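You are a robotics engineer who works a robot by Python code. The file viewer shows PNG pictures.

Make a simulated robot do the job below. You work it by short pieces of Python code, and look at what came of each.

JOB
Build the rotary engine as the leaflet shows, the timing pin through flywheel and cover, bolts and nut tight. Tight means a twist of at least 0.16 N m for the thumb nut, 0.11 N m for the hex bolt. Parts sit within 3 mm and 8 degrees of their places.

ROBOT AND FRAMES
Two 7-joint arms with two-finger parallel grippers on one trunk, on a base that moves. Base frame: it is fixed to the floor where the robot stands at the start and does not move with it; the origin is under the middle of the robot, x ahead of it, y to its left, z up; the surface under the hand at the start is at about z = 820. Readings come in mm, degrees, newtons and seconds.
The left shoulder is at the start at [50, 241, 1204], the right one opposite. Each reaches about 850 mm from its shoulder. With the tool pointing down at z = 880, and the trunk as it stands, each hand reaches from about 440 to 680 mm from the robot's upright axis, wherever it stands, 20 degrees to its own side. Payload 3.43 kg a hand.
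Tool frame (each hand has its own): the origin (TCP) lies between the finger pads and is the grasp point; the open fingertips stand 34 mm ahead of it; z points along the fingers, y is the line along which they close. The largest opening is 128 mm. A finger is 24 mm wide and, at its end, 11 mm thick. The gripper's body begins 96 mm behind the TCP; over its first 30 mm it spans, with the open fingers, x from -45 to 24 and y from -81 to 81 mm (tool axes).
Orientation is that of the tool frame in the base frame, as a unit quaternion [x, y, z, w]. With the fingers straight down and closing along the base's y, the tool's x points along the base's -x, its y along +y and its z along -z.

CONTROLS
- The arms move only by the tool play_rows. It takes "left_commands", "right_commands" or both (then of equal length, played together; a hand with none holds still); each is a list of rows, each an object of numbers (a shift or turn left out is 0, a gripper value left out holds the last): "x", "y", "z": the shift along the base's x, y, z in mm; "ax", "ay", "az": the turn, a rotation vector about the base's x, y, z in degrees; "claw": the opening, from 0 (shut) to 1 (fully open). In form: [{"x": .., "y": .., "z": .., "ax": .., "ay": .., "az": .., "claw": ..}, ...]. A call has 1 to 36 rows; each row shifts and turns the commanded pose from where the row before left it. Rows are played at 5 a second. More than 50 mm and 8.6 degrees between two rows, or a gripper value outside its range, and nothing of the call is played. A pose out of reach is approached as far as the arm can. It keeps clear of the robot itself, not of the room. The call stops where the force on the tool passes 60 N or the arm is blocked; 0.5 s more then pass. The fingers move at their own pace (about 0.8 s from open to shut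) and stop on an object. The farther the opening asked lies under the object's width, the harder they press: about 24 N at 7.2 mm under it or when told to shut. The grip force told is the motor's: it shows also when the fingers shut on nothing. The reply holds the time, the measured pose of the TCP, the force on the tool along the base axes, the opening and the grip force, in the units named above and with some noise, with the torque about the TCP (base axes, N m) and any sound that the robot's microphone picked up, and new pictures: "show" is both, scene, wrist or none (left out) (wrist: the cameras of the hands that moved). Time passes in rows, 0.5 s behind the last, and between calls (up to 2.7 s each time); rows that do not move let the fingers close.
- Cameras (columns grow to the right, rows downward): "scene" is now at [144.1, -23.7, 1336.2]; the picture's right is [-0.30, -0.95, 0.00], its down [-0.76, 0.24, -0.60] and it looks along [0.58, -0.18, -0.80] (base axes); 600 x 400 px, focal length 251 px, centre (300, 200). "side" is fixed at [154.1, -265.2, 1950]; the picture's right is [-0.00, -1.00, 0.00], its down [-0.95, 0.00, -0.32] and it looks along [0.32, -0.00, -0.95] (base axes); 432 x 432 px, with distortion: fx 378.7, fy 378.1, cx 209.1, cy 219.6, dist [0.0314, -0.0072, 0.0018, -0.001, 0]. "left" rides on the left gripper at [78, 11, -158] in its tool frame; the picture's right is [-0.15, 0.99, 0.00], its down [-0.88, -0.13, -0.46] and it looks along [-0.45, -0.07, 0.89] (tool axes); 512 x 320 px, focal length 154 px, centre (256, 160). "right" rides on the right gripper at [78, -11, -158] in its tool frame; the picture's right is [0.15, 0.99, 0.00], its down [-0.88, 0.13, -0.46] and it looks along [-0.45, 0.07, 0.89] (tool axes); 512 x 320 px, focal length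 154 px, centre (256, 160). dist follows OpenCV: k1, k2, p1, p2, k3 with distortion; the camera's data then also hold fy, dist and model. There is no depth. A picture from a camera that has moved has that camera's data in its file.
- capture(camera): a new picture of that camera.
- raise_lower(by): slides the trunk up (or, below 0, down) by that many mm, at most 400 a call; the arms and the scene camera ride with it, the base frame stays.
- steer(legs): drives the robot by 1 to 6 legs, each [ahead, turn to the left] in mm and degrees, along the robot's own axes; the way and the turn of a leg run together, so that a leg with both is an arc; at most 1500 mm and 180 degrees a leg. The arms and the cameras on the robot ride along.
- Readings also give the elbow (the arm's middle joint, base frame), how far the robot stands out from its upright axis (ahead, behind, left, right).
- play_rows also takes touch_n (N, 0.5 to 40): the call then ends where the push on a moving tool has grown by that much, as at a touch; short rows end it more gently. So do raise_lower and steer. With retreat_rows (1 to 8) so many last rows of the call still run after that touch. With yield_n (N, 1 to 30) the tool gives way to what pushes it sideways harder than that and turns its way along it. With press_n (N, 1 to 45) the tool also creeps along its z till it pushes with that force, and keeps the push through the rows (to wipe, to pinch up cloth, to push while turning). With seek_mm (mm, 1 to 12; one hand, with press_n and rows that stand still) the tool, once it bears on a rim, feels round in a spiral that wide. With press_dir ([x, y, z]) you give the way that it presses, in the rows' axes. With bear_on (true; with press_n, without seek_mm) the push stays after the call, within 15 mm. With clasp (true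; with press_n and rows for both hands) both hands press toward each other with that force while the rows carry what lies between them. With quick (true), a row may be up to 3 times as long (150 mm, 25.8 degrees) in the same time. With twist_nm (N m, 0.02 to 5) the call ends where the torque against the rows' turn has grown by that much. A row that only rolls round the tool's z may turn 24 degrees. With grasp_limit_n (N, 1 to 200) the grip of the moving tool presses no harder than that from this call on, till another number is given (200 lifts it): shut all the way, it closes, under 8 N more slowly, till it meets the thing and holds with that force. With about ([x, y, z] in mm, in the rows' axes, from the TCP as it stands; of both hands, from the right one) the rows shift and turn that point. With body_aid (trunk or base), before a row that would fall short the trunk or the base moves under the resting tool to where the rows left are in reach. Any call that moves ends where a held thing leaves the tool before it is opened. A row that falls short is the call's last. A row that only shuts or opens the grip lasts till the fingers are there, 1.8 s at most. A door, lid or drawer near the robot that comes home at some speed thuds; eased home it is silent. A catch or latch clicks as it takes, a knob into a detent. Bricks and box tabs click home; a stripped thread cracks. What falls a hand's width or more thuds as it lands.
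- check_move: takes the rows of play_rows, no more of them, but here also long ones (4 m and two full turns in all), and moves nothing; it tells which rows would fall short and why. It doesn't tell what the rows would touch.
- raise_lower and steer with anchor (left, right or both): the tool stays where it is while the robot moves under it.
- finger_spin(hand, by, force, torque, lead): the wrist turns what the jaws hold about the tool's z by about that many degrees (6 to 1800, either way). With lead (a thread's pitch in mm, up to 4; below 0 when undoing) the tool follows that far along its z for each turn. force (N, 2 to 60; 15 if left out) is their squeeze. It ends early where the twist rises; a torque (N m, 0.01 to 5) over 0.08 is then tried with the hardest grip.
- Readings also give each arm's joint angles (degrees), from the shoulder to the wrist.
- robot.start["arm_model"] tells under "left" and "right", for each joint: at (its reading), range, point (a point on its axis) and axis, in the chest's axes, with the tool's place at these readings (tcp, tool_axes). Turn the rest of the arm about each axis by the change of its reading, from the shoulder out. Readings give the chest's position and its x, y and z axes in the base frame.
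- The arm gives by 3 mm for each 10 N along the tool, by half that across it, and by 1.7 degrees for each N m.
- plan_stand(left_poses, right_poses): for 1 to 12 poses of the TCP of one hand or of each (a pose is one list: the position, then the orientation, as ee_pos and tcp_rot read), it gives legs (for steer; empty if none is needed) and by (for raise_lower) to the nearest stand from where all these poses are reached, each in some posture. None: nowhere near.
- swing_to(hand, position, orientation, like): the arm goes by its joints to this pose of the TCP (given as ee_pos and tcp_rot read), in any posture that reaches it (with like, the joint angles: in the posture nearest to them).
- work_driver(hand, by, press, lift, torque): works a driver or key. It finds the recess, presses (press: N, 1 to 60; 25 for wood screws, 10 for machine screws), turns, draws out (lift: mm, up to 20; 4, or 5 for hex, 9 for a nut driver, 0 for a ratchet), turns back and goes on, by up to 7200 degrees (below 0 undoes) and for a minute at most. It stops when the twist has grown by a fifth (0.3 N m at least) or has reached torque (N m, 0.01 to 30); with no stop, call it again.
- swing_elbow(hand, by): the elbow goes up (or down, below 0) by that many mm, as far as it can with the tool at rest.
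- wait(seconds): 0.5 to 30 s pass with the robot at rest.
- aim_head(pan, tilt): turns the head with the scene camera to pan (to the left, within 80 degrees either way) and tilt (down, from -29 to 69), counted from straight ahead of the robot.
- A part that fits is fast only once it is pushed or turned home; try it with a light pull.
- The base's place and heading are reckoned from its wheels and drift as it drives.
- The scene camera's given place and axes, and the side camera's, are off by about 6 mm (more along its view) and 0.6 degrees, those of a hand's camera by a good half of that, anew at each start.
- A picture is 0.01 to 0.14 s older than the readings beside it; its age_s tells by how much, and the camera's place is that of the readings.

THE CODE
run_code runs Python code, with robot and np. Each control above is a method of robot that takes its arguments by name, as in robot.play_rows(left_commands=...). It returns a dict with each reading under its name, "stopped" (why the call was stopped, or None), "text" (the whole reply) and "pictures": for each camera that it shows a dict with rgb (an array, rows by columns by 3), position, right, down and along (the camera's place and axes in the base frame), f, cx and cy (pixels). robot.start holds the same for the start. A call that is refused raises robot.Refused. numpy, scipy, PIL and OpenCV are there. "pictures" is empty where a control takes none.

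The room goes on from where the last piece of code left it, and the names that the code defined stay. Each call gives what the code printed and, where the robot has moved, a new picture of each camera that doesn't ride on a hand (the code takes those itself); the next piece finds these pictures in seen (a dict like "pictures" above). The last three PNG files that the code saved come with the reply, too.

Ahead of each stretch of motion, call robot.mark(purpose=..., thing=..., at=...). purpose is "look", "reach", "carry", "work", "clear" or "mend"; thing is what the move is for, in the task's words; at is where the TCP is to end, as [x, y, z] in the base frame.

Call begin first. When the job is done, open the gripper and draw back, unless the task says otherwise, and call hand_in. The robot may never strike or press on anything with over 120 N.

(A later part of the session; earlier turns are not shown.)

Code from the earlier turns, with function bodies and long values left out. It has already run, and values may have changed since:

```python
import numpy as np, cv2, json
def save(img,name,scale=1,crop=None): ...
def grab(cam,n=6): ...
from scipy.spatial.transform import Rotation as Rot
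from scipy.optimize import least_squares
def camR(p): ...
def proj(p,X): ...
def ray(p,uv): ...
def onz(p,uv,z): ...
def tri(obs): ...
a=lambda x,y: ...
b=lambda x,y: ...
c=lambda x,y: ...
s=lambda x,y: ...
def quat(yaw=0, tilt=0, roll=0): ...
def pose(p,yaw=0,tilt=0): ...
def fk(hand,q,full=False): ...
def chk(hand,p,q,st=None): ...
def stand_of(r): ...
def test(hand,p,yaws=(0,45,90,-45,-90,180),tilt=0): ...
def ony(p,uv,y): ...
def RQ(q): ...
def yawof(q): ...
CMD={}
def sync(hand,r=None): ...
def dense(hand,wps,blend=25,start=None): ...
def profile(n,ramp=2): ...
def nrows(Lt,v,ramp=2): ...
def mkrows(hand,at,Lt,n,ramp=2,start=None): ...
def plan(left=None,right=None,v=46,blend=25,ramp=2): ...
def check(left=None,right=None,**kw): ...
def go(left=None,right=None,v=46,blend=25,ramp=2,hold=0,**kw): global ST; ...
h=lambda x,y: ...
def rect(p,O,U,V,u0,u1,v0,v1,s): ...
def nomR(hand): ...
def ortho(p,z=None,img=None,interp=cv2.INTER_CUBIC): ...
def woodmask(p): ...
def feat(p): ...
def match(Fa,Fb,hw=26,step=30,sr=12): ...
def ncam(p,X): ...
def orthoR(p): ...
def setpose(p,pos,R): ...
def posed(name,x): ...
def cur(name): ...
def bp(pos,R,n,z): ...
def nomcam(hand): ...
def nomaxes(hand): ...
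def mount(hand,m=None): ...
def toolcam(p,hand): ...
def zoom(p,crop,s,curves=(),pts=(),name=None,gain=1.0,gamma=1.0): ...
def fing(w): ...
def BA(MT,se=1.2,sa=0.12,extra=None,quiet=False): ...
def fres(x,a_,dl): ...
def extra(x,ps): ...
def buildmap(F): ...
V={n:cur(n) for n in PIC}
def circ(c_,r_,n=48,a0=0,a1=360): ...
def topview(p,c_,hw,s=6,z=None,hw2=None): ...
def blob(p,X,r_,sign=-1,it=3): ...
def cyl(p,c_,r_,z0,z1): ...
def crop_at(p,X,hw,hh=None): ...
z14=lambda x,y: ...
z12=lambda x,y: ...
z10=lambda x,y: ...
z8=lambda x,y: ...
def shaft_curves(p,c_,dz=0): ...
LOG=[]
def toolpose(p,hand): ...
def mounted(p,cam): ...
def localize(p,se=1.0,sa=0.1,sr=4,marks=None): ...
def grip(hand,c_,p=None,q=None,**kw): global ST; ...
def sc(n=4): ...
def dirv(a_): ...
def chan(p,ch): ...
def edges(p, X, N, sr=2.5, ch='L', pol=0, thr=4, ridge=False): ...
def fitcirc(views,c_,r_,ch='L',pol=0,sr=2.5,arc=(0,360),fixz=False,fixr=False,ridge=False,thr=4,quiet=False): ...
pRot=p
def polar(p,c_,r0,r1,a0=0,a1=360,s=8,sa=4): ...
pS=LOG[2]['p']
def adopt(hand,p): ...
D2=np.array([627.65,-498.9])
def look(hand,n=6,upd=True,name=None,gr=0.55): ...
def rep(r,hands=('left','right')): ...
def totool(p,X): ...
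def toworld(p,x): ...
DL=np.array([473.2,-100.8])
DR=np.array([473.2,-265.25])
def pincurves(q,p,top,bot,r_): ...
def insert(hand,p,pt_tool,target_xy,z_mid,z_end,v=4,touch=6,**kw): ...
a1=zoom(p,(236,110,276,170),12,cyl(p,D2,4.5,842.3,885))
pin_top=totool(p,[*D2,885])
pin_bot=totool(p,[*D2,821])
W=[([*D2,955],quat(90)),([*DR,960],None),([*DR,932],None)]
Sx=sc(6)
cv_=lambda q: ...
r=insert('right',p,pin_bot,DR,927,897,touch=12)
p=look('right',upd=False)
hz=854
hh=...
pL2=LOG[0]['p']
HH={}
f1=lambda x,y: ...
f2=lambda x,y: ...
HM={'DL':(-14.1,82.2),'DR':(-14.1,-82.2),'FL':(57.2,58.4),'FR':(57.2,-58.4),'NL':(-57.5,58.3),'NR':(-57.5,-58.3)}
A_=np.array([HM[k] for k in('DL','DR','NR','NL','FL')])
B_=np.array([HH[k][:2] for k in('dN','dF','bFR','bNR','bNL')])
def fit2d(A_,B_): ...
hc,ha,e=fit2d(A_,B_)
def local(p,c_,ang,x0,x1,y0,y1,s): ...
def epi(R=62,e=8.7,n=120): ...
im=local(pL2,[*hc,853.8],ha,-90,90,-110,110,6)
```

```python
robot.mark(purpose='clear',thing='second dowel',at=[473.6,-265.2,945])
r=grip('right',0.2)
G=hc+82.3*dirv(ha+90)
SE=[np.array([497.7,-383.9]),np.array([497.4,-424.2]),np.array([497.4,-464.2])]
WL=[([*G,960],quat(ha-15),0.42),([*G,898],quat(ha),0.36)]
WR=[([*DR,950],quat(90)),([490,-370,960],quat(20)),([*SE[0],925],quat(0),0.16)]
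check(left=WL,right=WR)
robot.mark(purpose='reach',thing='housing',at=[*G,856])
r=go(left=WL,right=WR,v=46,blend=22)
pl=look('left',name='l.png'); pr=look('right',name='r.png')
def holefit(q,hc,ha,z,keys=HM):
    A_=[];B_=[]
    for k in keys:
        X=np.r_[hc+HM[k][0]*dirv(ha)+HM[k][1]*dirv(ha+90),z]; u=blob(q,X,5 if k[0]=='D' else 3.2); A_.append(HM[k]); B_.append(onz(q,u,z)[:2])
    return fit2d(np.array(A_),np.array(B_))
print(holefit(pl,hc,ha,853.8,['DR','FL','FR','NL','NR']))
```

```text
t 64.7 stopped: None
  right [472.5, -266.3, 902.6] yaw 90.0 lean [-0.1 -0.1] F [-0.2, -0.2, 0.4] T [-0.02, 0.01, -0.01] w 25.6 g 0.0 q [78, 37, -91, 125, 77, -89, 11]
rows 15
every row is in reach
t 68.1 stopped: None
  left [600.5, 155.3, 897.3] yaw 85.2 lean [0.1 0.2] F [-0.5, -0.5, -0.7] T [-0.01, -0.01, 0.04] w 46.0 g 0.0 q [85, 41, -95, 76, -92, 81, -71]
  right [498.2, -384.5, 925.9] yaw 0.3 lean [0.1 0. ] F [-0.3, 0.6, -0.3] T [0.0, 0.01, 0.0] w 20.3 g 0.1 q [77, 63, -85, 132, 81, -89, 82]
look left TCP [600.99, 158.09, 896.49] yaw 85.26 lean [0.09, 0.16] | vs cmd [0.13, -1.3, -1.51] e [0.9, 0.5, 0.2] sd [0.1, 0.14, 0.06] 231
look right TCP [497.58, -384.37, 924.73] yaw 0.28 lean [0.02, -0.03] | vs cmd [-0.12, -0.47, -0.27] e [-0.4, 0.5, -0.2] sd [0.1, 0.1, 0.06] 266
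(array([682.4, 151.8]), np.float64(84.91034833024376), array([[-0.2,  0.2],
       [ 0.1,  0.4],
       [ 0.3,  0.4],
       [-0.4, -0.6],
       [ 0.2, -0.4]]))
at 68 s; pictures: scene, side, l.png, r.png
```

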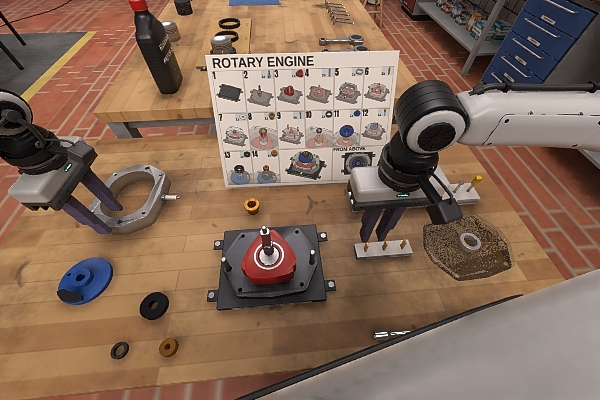

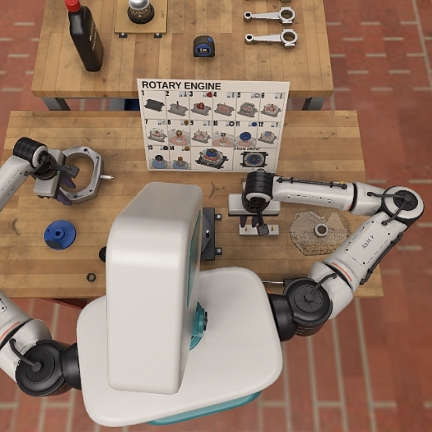

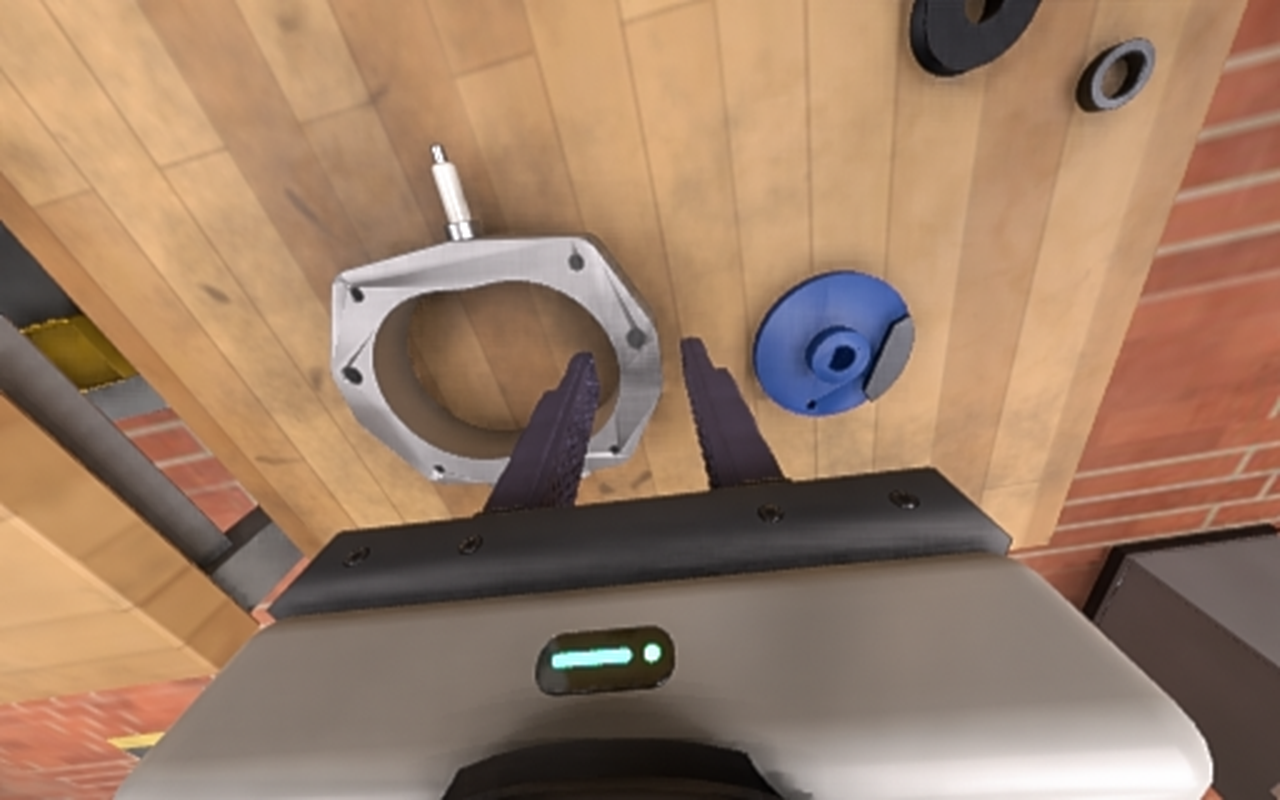

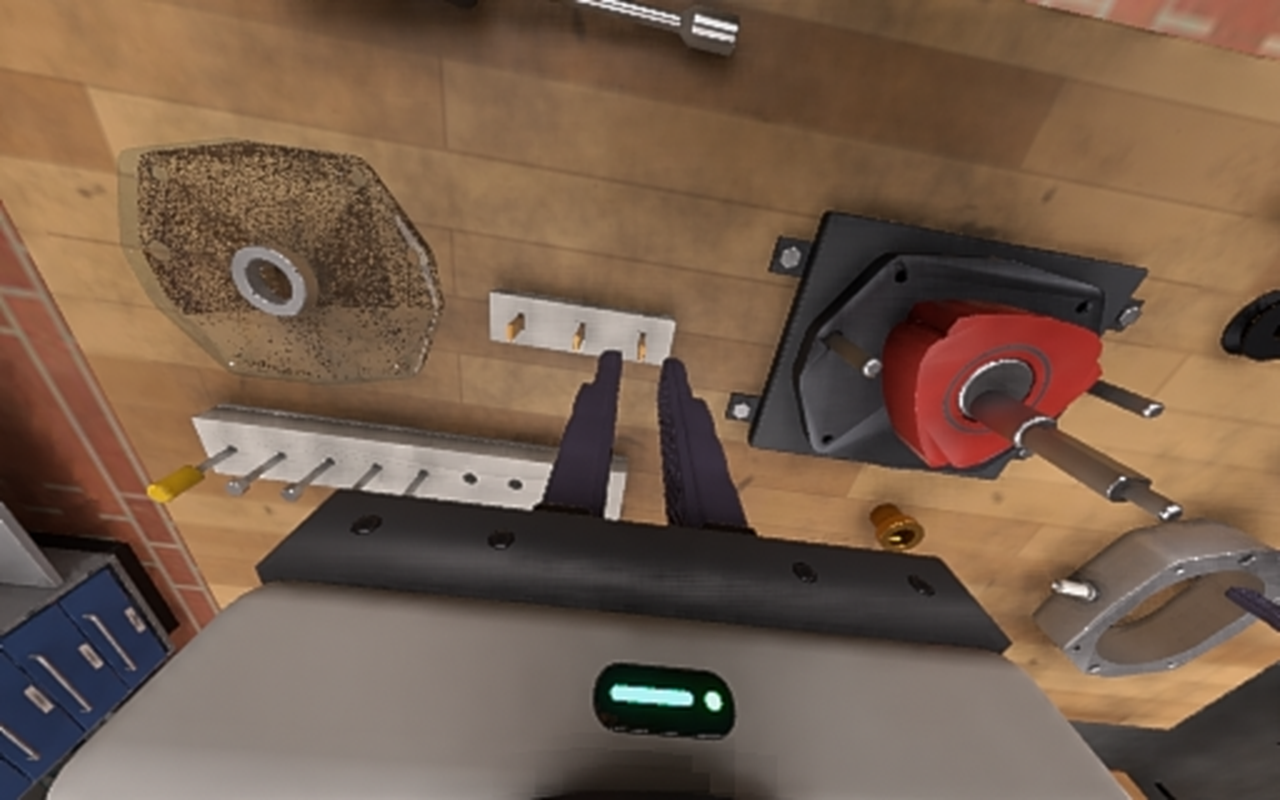

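```python
Sfree=sc(8); prFree=pr
for nm,xy in(('DL',DL),('DR',DR)):
    obs=[(q,blob(q,[*xy,892.8],4,sign=1)) for q in(Sfree,pr)]; print(nm,tri(obs))
save(np.hstack([topview(Sfree,[*DL,892.8],15,12),topview(Sfree,[*DR,892.8],15,12),topview(pr,[*DL,892.8],15,12),topview(pr,[*DR,892.8],15,12)]),'b.png')
hc=np.array([682.6,152.1]); ha=85.05; G=hc+82.3*dirv(ha+90)
r=go(left=[([*G,885],quat(ha)),([*G,856],quat(ha),0.3)],v=20,ramp=1)
r=grip('left',0)
pl=look('left',name='l.png')
hc1,ha1,e=holefit(pl,hc,ha,853.8,['DR','FR','NL','NR','DL']); print(hc1,ha1,e)
```

```text
DL (array([ 473.6, -100.8,  892.1]), [[0.0, 0.3], [-0.0, 0.4]])
DR (array([ 473.9, -265.4,  891.6]), [[0.1, 0.3], [-0.0, 0.5]])
t 69.2 stopped: None
  left [600.0, 159.3, 854.9] yaw 84.8 lean [-0.  -0.2] F [0.9, -0.6, 0.8] T [0.01, 0.02, -0.03] w 38.8 g 0.0 q [81, 40, -96, 74, -93, 77, -73]
t 70.0 stopped: None
  left [600.5, 159.1, 854.9] yaw 84.7 lean [ 0.1 -0.2] F [1.4, -0.5, -0.4] T [-0.01, -0.09, -0.07] w 24.6 g 23.6 q [81, 40, -96, 74, -93, 77, -73]
look left TCP [600.84, 159.8, 856.23] yaw 84.69 lean [0.03, -0.17] | vs cmd [0.23, 0.6, 0.23] e [0.9, 1.5, -1.1] sd [0.1, 0.13, 0.06] 184
[681.8 152.2] 84.88849777715183 [[ 0.1  0.3]
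 [ 0.6  0.3]
 [-0.4 -0.3]
 [-0.  -0.2]
 [-0.2 -0. ]]
at 70 s; pictures: scene, side, b.png, l.png
```

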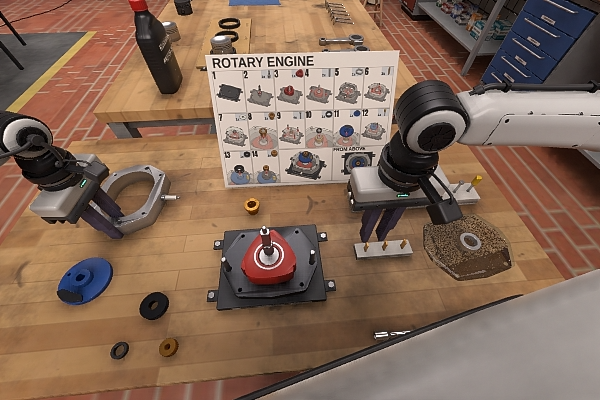

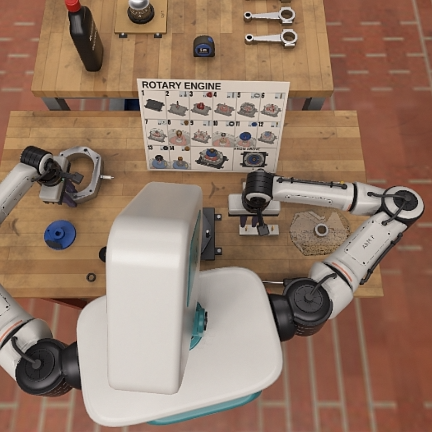

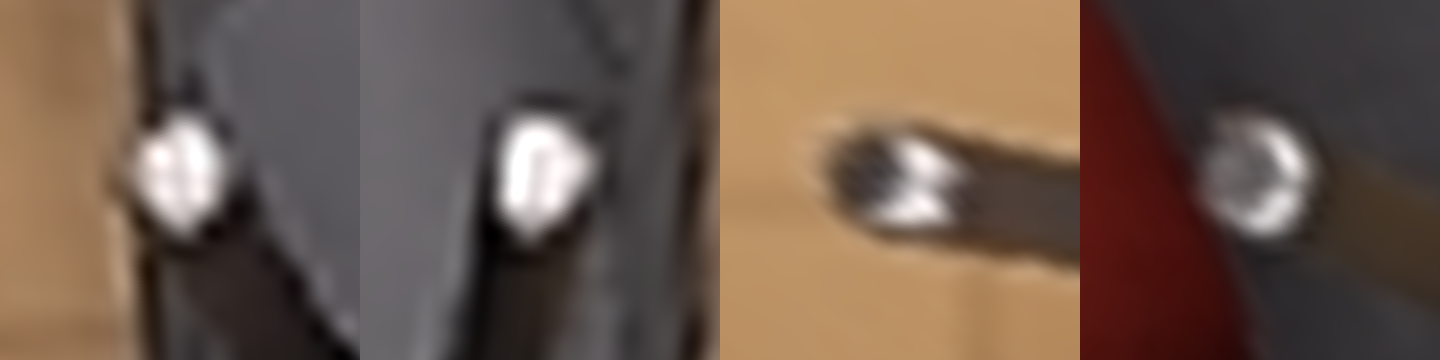

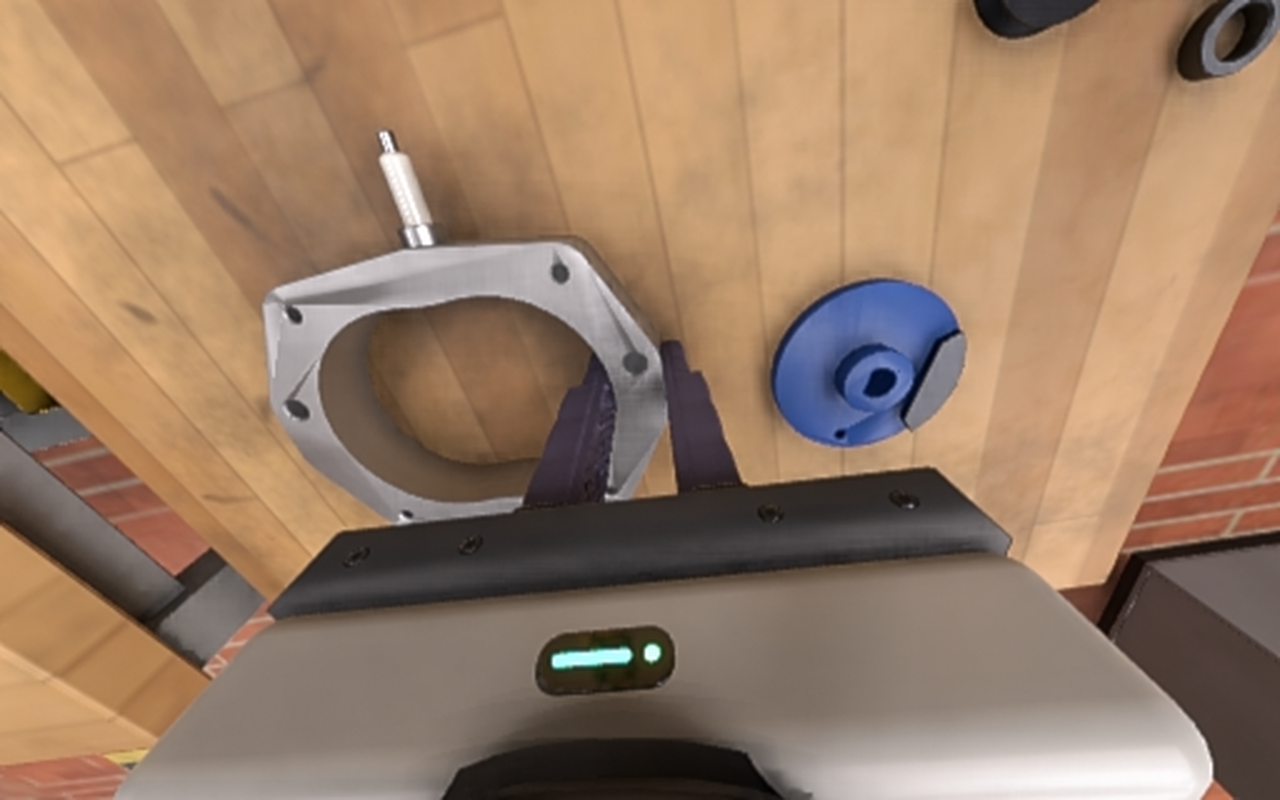

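```python
plH=pl
robot.mark(purpose='carry',thing='housing',at=[487.3,-101,886])
r=go(left=[([*CMD['left']['p'][:2],890],None)],v=8,ramp=2)
pl=look('left',name='l.png',upd=False)
def blob3(p,X,r_,R=np.eye(3),sign=-1,it=3):
    X=np.array(X,float); s=4; U,Vv=R[:,0],R[:,1]
    for k in range(it):
        h_=r_*1.9; im=rect(p,X,U,Vv,-h_,h_,-h_,h_,s).astype(np.float32).mean(2)
        us=-h_+np.arange(im.shape[1])/s; vs=h_-np.arange(im.shape[0])/s; UU,VV=np.meshgrid(us,vs); d=np.hypot(UU,VV)
        bg=np.median(im[(d>r_*1.4)&(d<r_*1.9)]); w=sign*(im-bg); pk=np.percentile(w[d<r_*1.3],95); w=np.clip(w/pk-0.35,0,0.3)*(d<r_*1.5)
        X=X+U*(w*UU).sum()/w.sum()+Vv*(w*VV).sum()/w.sum()
    return proj(p,X)[0]
def hworld(pose_,x):
    x=np.atleast_2d(x); x=np.c_[x,np.zeros(len(x))] if x.shape[1]==2 else x
    return pose_[0]+pose_[1].apply(x)
# housing pose in the tool frame at the grasp
H0=(np.r_[hc1,853.8],Rot.from_euler('z',ha1,degrees=True)); HT=(totool(plH,H0[0]),plH['TR'].inv()*H0[1])
def hpose(p,HT): return (toworld(p,HT[0]),p['TR']*HT[1])
hp=hpose(pl,HT)
zoom(pl,(90,80,290,220),6,[hworld(hp,epi(61.6,8.8))]+[hworld(hp,circ([*HM[k],0],5 if k[0]=='D' else 3)) for k in HM],name='a.png')
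```

```text
t 72.5 stopped: None
  left [600.4, 157.6, 891.0] yaw 84.7 lean [-0.2 -0.1] F [-0.6, 0.4, -10.4] T [0.07, 0.85, -0.01] w 24.7 g 24.4 q [84, 41, -95, 76, -92, 81, -72]
look left TCP [600.01, 158.88, 889.99] yaw 84.73 lean [-0.3, -0.24] | vs cmd [-0.82, -0.92, -0.01] e [0.2, 0.8, 0.5] sd [0.11, 0.15, 0.07] 193
at 72 s; pictures: scene, side, l.png, a.png
```

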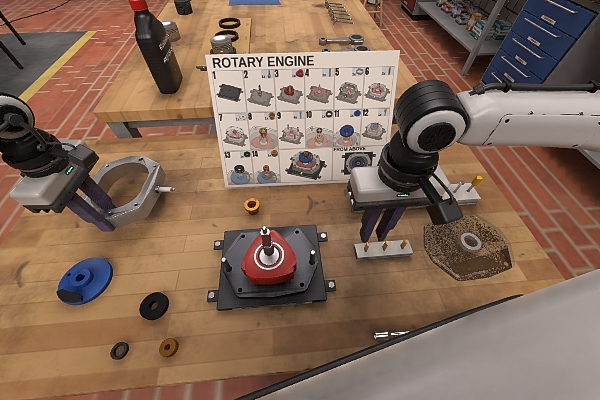

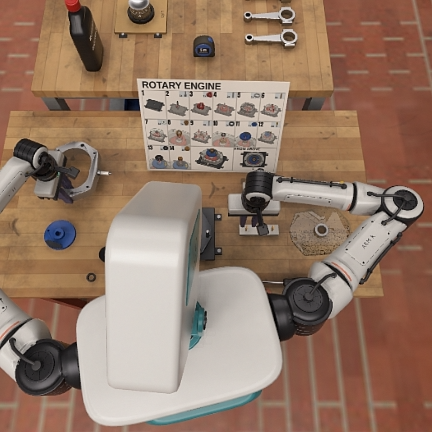

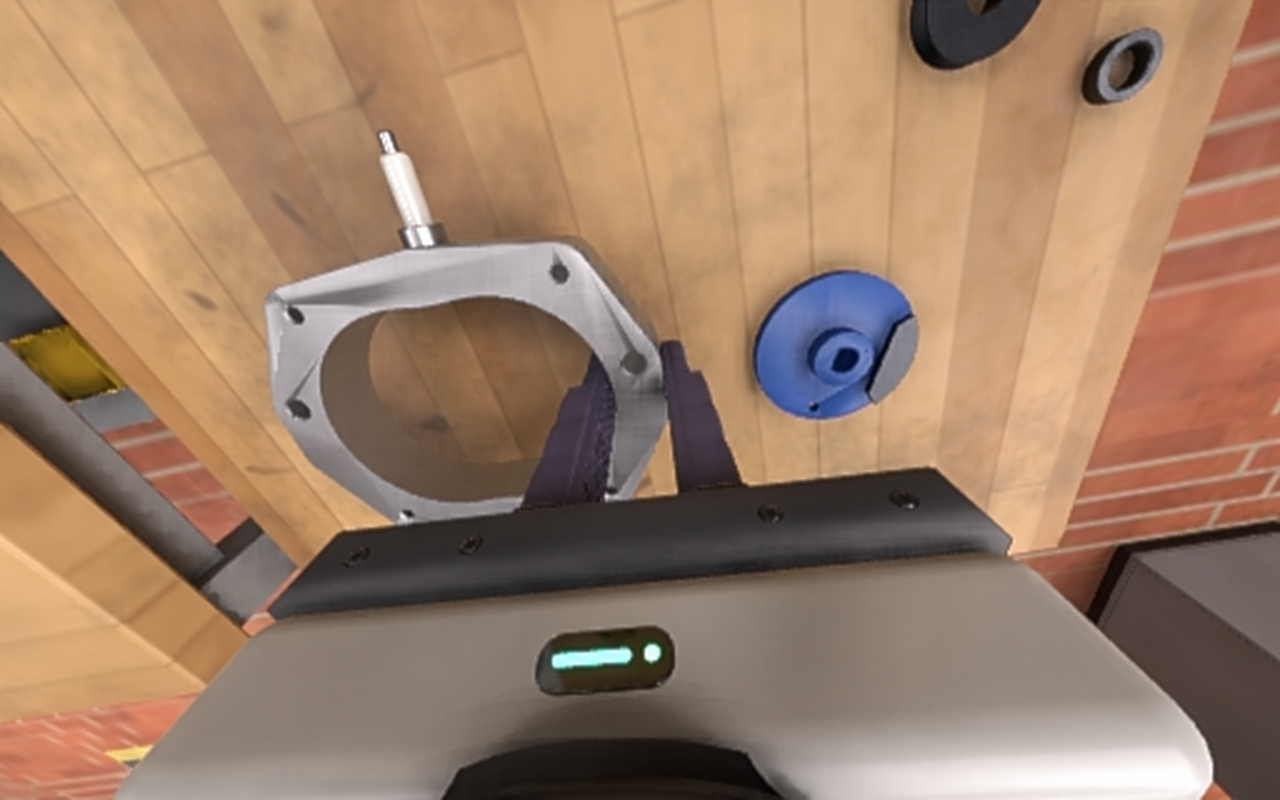

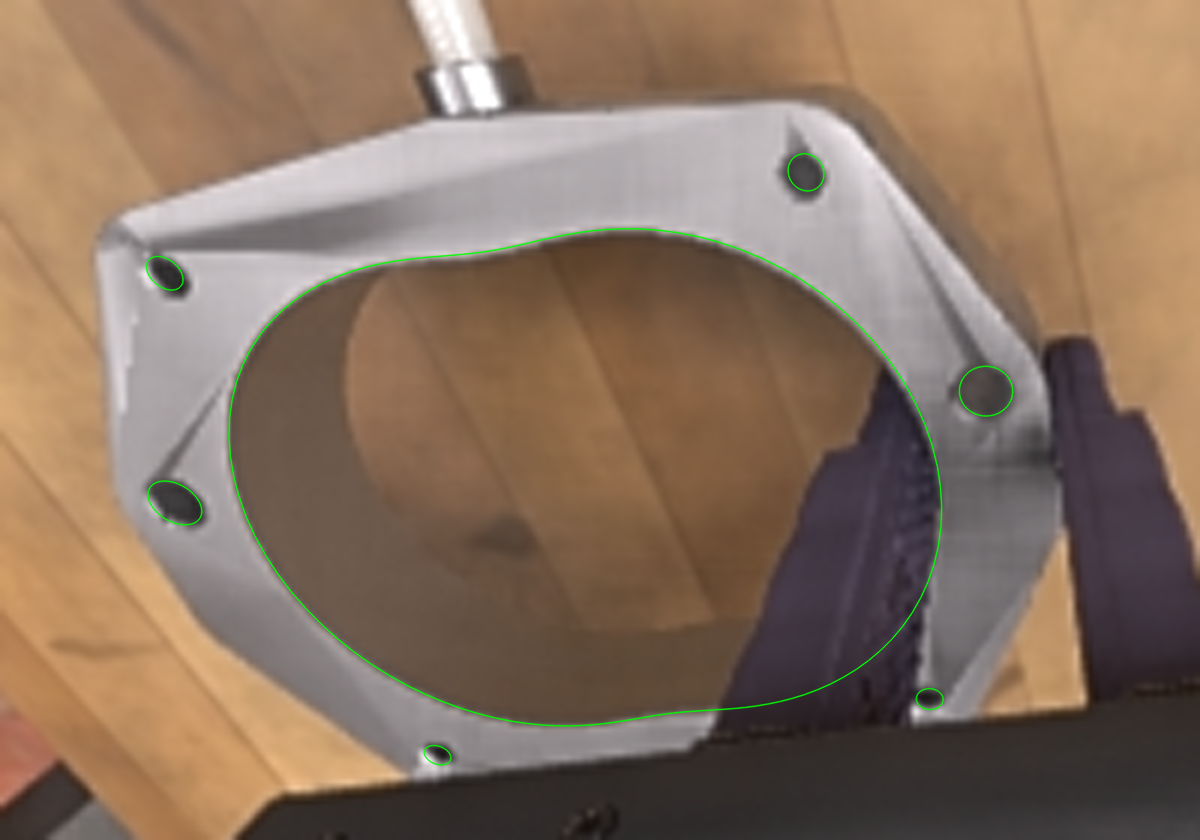

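```python
KEYS=['DR','NL','NR','DL']
def hobs(p,HT):
    hp=hpose(p,HT); return np.array([blob3(p,hworld(hp,HM[k])[0],5 if k[0]=='D' else 3.2,hp[1].as_matrix()) for k in KEYS])
def hpred(p,HT):
    return proj(p,hworld(hpose(p,HT),np.array([HM[k] for k in KEYS])))
bias0=hobs(plH,HT)-hpred(plH,HT)
def hupdate(p,HT0):
    ob=hobs(p,HT0)-bias0; piv=np.array([0,0,18.])
    def mk(v):
        R=Rot.from_rotvec(np.radians(v[3:])); return (piv+R.apply(HT[0]-piv)+v[:3],R*HT[1])
    s_=least_squares(lambda v:np.r_[((hpred(p,mk(v))-ob)/0.12).ravel(),v/[0.2,0.1,0.4,1.5,0.7,0.3]],np.zeros(6)); print('in-hand change',np.round(s_.x,2).tolist(),np.round(s_.fun[:8]*0.12,2).tolist())
    return mk(s_.x)
HT1=hupdate(pl,HT)
def toolfor(HT_,hp):
    R=hp[1]*HT_[1].inv(); return hp[0]-R.apply(HT_[0]),R
CMD['left']['p']=pl['T'].copy(); CMD['left']['R']=Rot.from_rotvec(0.7*(pl['TR']*CMD['left']['R'].inv()).as_rotvec())*CMD['left']['R']
Tg,Rg=toolfor(HT1,(np.array([487.4,-183.05,934.0]),Rot.identity())); print(Tg,yawof(Rg),np.degrees(Rg.as_matrix()[:2,2]))
WL=[([590,150,960],Rot.from_euler('z',78,degrees=True)*Rg),([540,40,1022],Rot.from_euler('z',35,degrees=True)*Rg),([Tg[0],Tg[1],1024],Rg),(Tg,Rg)]
check(left=WL,v=26,blend=16,ramp=4)
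r=go(left=WL,v=26,blend=16,ramp=4)
pl=look('left',name='l.png'); HT2=hupdate(pl,HT1); hp=hpose(pl,HT2); print(hp[0],hp[1].as_euler('xyz',degrees=True).round(2).tolist())
Sx=sc(6); pr=look('right',upd=False)
hcur=lambda hp:[hworld(hp,epi(61.6,8.8))]+[hworld(hp,circ([*HM[k],0],5 if k[0]=='D' else 3)) for k in HM]
zoom(Sx,(200,190,340,320),8,hcur(hp),name='a.png'); zoom(pr,(300,90,500,240),6,hcur(hp),name='b.png')
```

```text
in-hand change [-0.01, -0.07, 0.1, -0.22, -0.37, -0.19] [0.11, 0.12, -0.01, -0.03, -0.07, -0.14, 0.09, 0.06]
[ 487.9 -101.6  936.5] -0.3878382862629399 [-0.5 -0.3]
rows 28
every row is in reach
t 78.5 stopped: None
  left [489.0, -101.7, 937.1] yaw -0.1 lean [-0.1 -0.2] F [-0.4, -0.1, -10.6] T [0.82, 0.05, -0.01] w 24.9 g 24.4 q [88, 23, -94, 109, -93, 86, -106]
look left TCP [489.49, -100.44, 937.44] yaw -0.06 lean [-0.11, -0.23] | vs cmd [1.6, 1.14, 0.91] e [-0.3, 0.3, 0.3] sd [0.07, 0.08, 0.05] 374
in-hand change [0.06, -0.07, 0.08, -0.46, -0.41, -0.33] [0.09, 0.1, 0.03, -0.02, -0.06, -0.12, 0.05, 0.06]
[ 489.6 -182.   934.5] [0.27, -0.48, 0.47]
look right TCP [498.03, -384.36, 924.58] yaw 0.40 lean [0.01, -0.03] | vs cmd [0.45, 0.01, -0.16] e [-0.4, 0.6, -0.1] sd [0.12, 0.1, 0.08] 199
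at 79 s; pictures: scene, side, l.png, a.png, b.png
```

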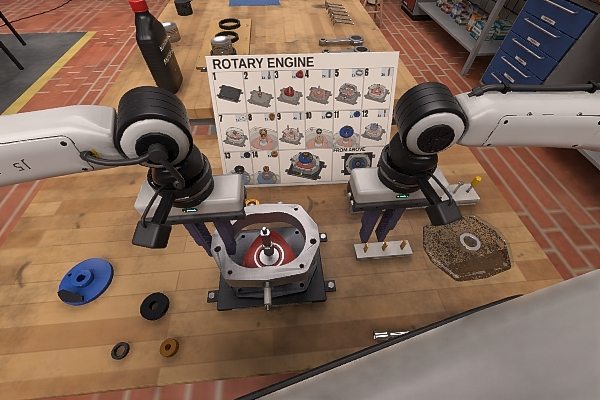

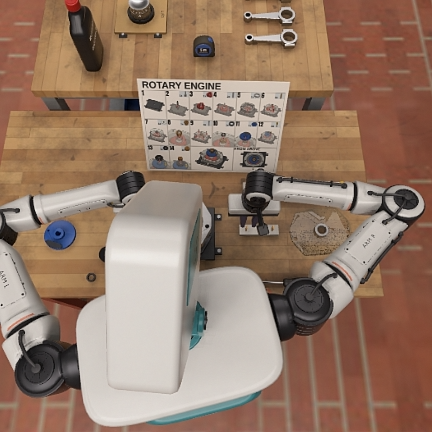

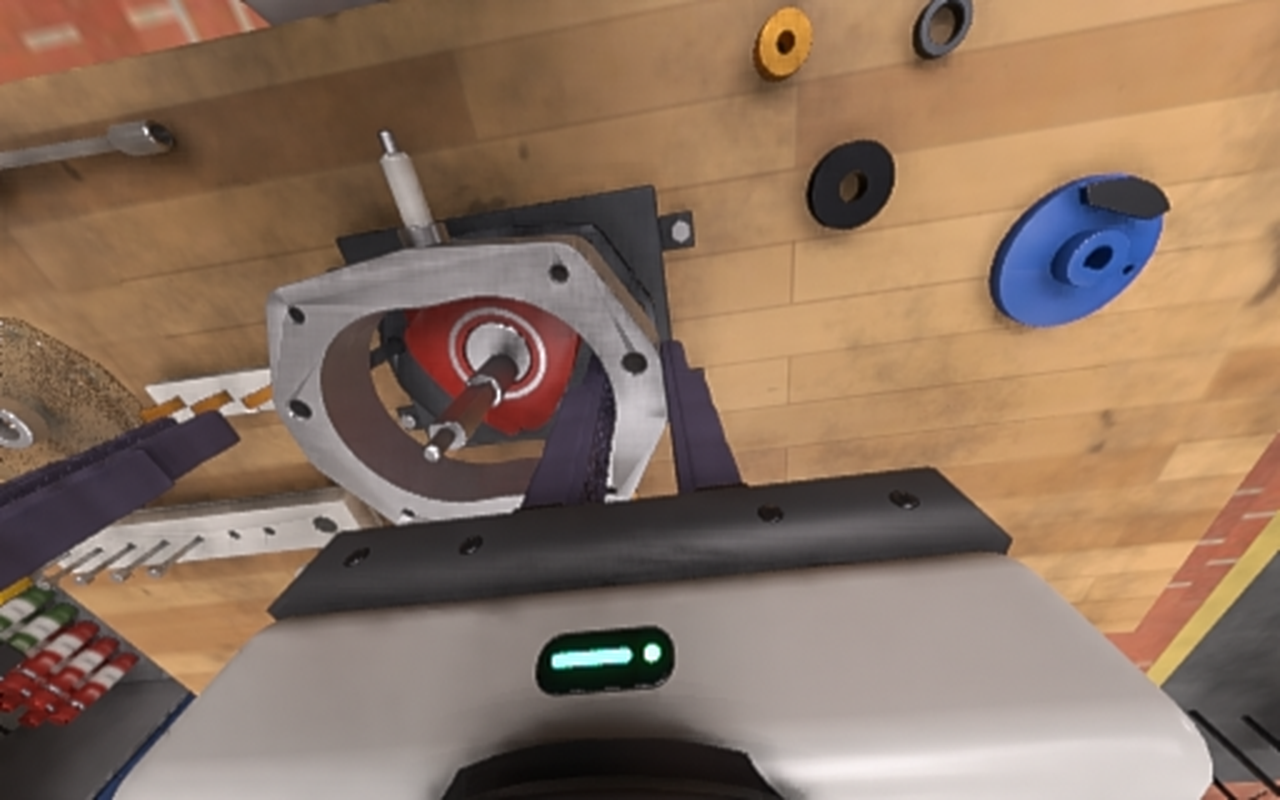

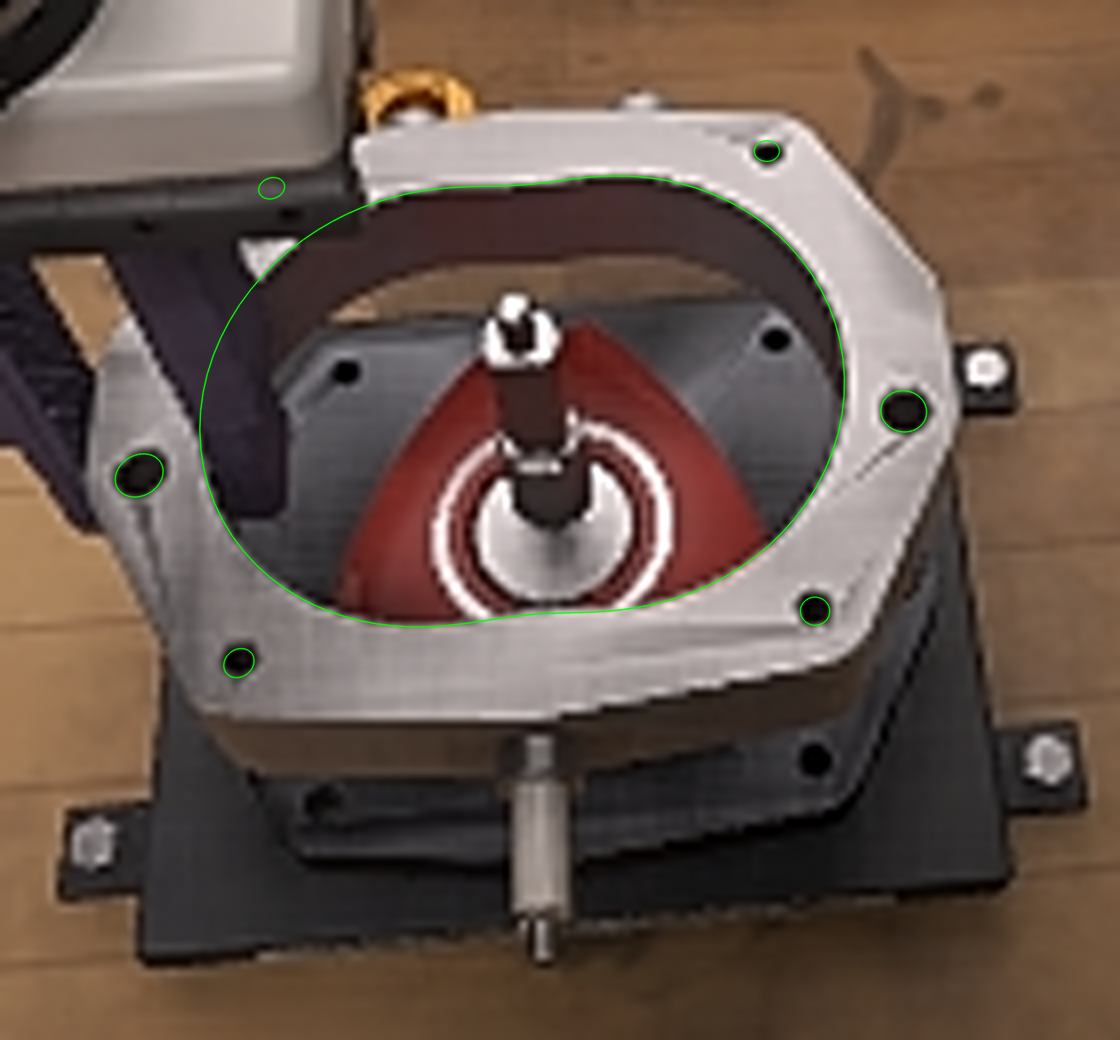

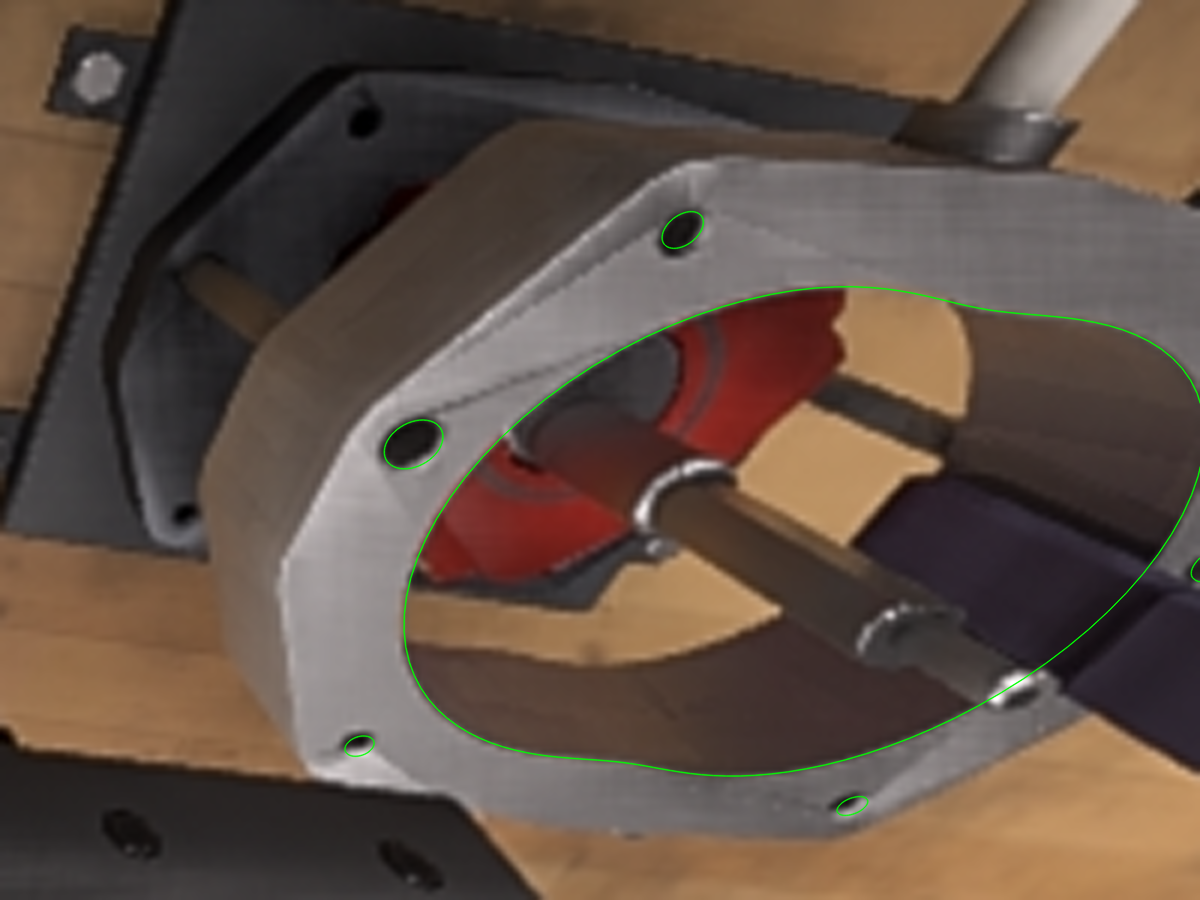

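```python
def hfit(hp,views):
    obs=[(q,k,blob3(q,hworld(hp,HM[k])[0],5 if k[0]=='D' else 3.2,hp[1].as_matrix())) for q,ks in views for k in ks]
    mk=lambda v:(hp[0]+v[:3],Rot.from_rotvec(np.radians(v[3:]))*hp[1])
    s_=least_squares(lambda v:np.r_[np.concatenate([(proj(q,hworld(mk(v),HM[k]))[0]-u)/0.15 for q,k,u in obs]),v/[1,1,1,1,1,1]],np.zeros(6),loss='soft_l1')
    o=mk(s_.x); print('housing',o[0].round(2).tolist(),o[1].as_euler('xyz',degrees=True).round(2).tolist(),'rms',np.sqrt(np.mean((s_.fun[:-6]*0.15)**2)).round(2)); return o
hp=hfit(hp,[(pl,KEYS),(Sx,['DL','DR','NL','NR','FR']),(pr,['DR','NR'])])
HT3=(totool(pl,hp[0]),pl['TR'].inv()*hp[1])
CMD['left']['R']=pl['TR']
Tg,Rg=toolfor(HT3,(np.array([487.5,-183.05,931.5]),Rot.identity())); print(Tg-pl['T'],(Rg*pl['TR'].inv()).as_rotvec(degrees=True).round(2).tolist())
r=go(left=[(Tg,Rg)],v=3,ramp=0,touch_n=6)
pl=look('left',upd=False); Sx=sc(6); pr=look('right',upd=False)
hp=hfit(hpose(pl,HT3),[(pl,KEYS),(Sx,['DL','DR','NL','NR','FR']),(pr,['DR','NR'])])
print('hole bottoms',hworld(hp,np.array([[*HM['DL'],-36],[*HM['DR'],-36]])).round(2).tolist())
```

```text
housing [489.91, -182.31, 933.98] [0.38, 0.11, 0.4] rms 0.18
[-1.8 -0.7 -3. ] [-0.38, -0.11, -0.4]
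t 80.0 stopped: None
  left [485.8, -102.3, 933.8] yaw -0.6 lean [-0.3 -0.6] F [1.0, -0.4, -10.8] T [0.85, 0.01, 0.01] w 24.9 g 24.1 q [88, 23, -94, 109, -93, 85, -107]
look left TCP [485.96, -101.54, 934.06] yaw -0.63 lean [-0.4, -0.66] | vs cmd [-1.69, -0.39, -0.36] e [-0.6, -0.4, 0.5] sd [0.07, 0.08, 0.06] 359
look right TCP [497.92, -384.33, 924.59] yaw 0.41 lean [0.01, -0.03] | vs cmd [0.34, 0.04, -0.15] e [-0.4, 0.6, -0.1] sd [0.12, 0.09, 0.09] 210
housing [485.49, -183.48, 931.28] [-0.08, 0.26, -0.25] rms 0.17
hole bottoms [[471.6, -101.27, 895.23], [470.87, -265.67, 895.46]]
at 80 s; pictures: scene, side
```

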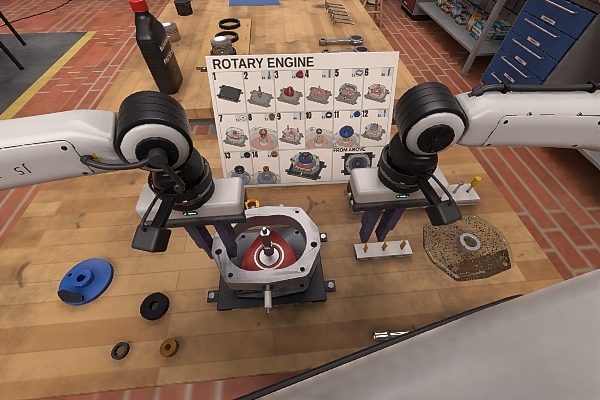

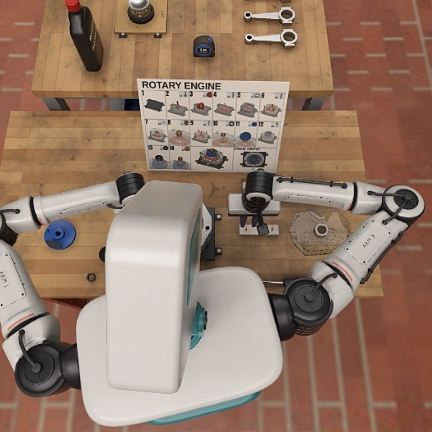

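```python
ST=robot.wait(seconds=1.0); rep(ST,['left'])
pl=look('left',upd=False); Sx=sc(6)
hp=hfit(hpose(pl,HT3),[(pl,KEYS),(Sx,['DL','DR','NL','NR','FR']),(look('right',upd=False),['DR','NR'])])
print('hole bottoms',hworld(hp,np.array([[*HM['DL'],-36],[*HM['DR'],-36]])).round(2).tolist())
print(ST['robot x, y, heading'],ST['chest position'],ST['chest axes'])
for L_ in LOG[-12:]: print(L_['hand'],L_['st']['t'],L_['st']['chest position'],L_['st']['robot x, y, heading'])
```

```text
t 81.0 stopped: None
  left [485.9, -102.1, 933.6] yaw -0.6 lean [-0.3 -0.7] F [-0.6, 0.2, -10.8] T [0.84, 0.02, 0.0] w 24.9 g 24.6 q [88, 23, -94, 109, -93, 85, -107]
look left TCP [486.13, -101.28, 933.93] yaw -0.56 lean [-0.46, -0.68] | vs cmd [-1.52, -0.13, -0.48] e [-0.6, -0.3, 0.4] sd [0.07, 0.08, 0.06] 367
look right TCP [497.96, -384.33, 924.58] yaw 0.41 lean [0.0, -0.03] | vs cmd [0.38, 0.04, -0.15] e [-0.4, 0.6, -0.1] sd [0.12, 0.09, 0.08] 206
housing [485.79, -183.28, 931.0] [-0.15, 0.5, -0.17] rms 0.15
hole bottoms [[471.62, -101.13, 894.92], [471.13, -265.53, 895.34]]
[125.9, -232.5, 12.3] [125.7, -229.9, 1206.0] [[0.9758, 0.2188, -0.0006], [-0.2188, 0.9758, 0.0001], [0.0006, 0.0001, 1.0]]
right 61.2 [124.5, -227.4, 1202.8] [125.9, -232.5, 12.3]
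right 63.9 [124.6, -229.0, 1205.6] [125.9, -232.5, 12.3]
left 68.1 [124.0, -229.1, 1203.9] [125.9, -232.5, 12.3]
right 68.1 [124.0, -229.1, 1203.9] [125.9, -232.5, 12.3]
left 70.0 [124.0, -229.1, 1203.8] [125.9, -232.5, 12.3]
left 72.5 [125.7, -228.1, 1204.5] [125.9, -232.5, 12.3]
left 78.5 [125.7, -229.9, 1206.0] [125.9, -232.5, 12.3]
right 78.5 [125.7, -229.9, 1206.0] [125.9, -232.5, 12.3]
left 80.0 [125.7, -229.9, 1206.0] [125.9, -232.5, 12.3]
right 80.0 [125.7, -229.9, 1206.0] [125.9, -232.5, 12.3]
left 81.0 [125.7, -229.9, 1206.0] [125.9, -232.5, 12.3]
right 81.0 [125.7, -229.9, 1206.0] [125.9, -232.5, 12.3]
at 81 s; pictures: scene, side
```

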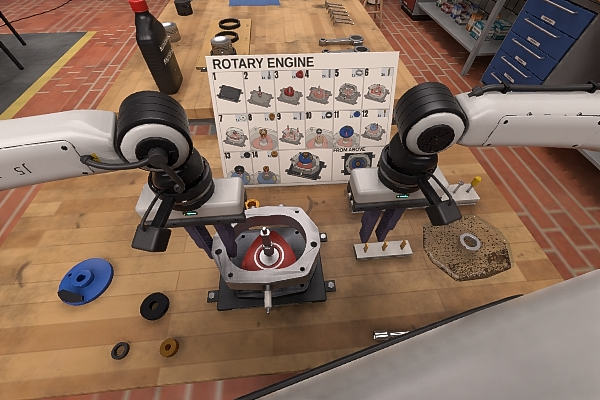

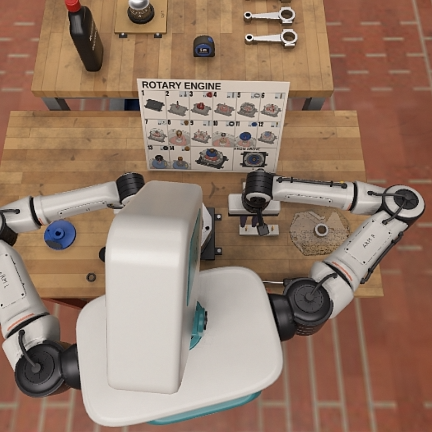

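```python
def hnow():
    global pl,Sx,pr
    pl=look('left',upd=False); Sx=sc(4); pr=look('right',upd=False)
    hp=hfit(hpose(pl,HT3),[(pl,KEYS),(Sx,['DL','DR','NL','NR','FR']),(pr,['DR','NR'])])
    print('hole bottoms',hworld(hp,np.array([[*HM['DL'],-36],[*HM['DR'],-36]])).round(2).tolist()); return hp
r=go(left=[(CMD['left']['p']+[1.5,0.3,-1.2],None)],v=3,ramp=0,touch_n=6)
hp=hnow()
```

```text
t 81.7 stopped: None
  left [487.0, -102.0, 932.6] yaw -0.6 lean [-0.3 -0.6] F [-1.2, 0.2, -10.5] T [0.86, 0.01, -0.02] w 24.9 g 24.2 q [88, 23, -94, 109, -93, 85, -107]
look left TCP [487.62, -101.08, 932.4] yaw -0.56 lean [-0.46, -0.66] | vs cmd [-1.52, -0.23, -0.81] e [-0.9, -0.1, -0.9] sd [0.07, 0.09, 0.06] 360
look right TCP [497.93, -384.39, 924.55] yaw 0.42 lean [0.02, -0.03] | vs cmd [0.35, -0.01, -0.18] e [-0.4, 0.5, -0.2] sd [0.12, 0.09, 0.08] 207
housing [487.28, -183.07, 929.54] [-0.16, 0.27, -0.13] rms 0.14
hole bottoms [[473.19, -100.94, 893.37], [472.83, -265.34, 893.84]]
at 82 s; pictures: scene, side
```

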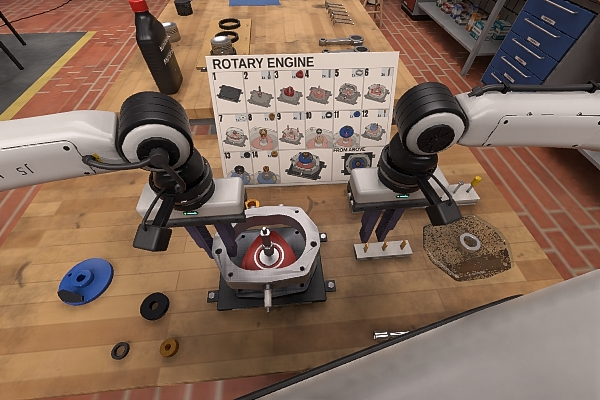

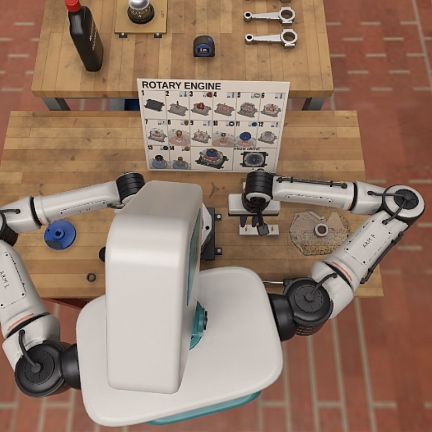

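```python
c0=CMD['left']['p'].copy()
r=go(left=[(c0+[0.3,0,-3],None),(c0+[0.3,0,-51],None)],v=3.5,ramp=1,blend=0,touch_n=13)
hp=hnow()
save(pl['rgb'],'l.png',2.5)
```

```text
t 85.1 stopped: None
  left [488.2, -103.1, 887.0] yaw -0.5 lean [-0.3 -0.5] F [-1.8, 1.4, 1.6] T [1.05, -0.05, 0.02] w 24.9 g 24.2 q [83, 22, -98, 107, -99, 81, -108]
look left TCP [488.2, -101.12, 886.59] yaw -0.54 lean [-0.41, -0.52] | vs cmd [-1.24, -0.27, 4.38] e [-0.8, 1.8, 0.1] sd [0.07, 0.09, 0.06] 290
look right TCP [497.42, -384.37, 924.93] yaw 0.41 lean [0.07, -0.02] | vs cmd [-0.15, 0.01, 0.19] e [-0.4, 0.5, -0.2] sd [0.1, 0.09, 0.07] 238
housing [487.88, -183.13, 882.96] [-0.54, 0.28, -0.07] rms 0.52
hole bottoms [[473.69, -101.26, 846.26], [473.51, -265.65, 847.8]]
at 85 s; pictures: scene, side, l.png
```

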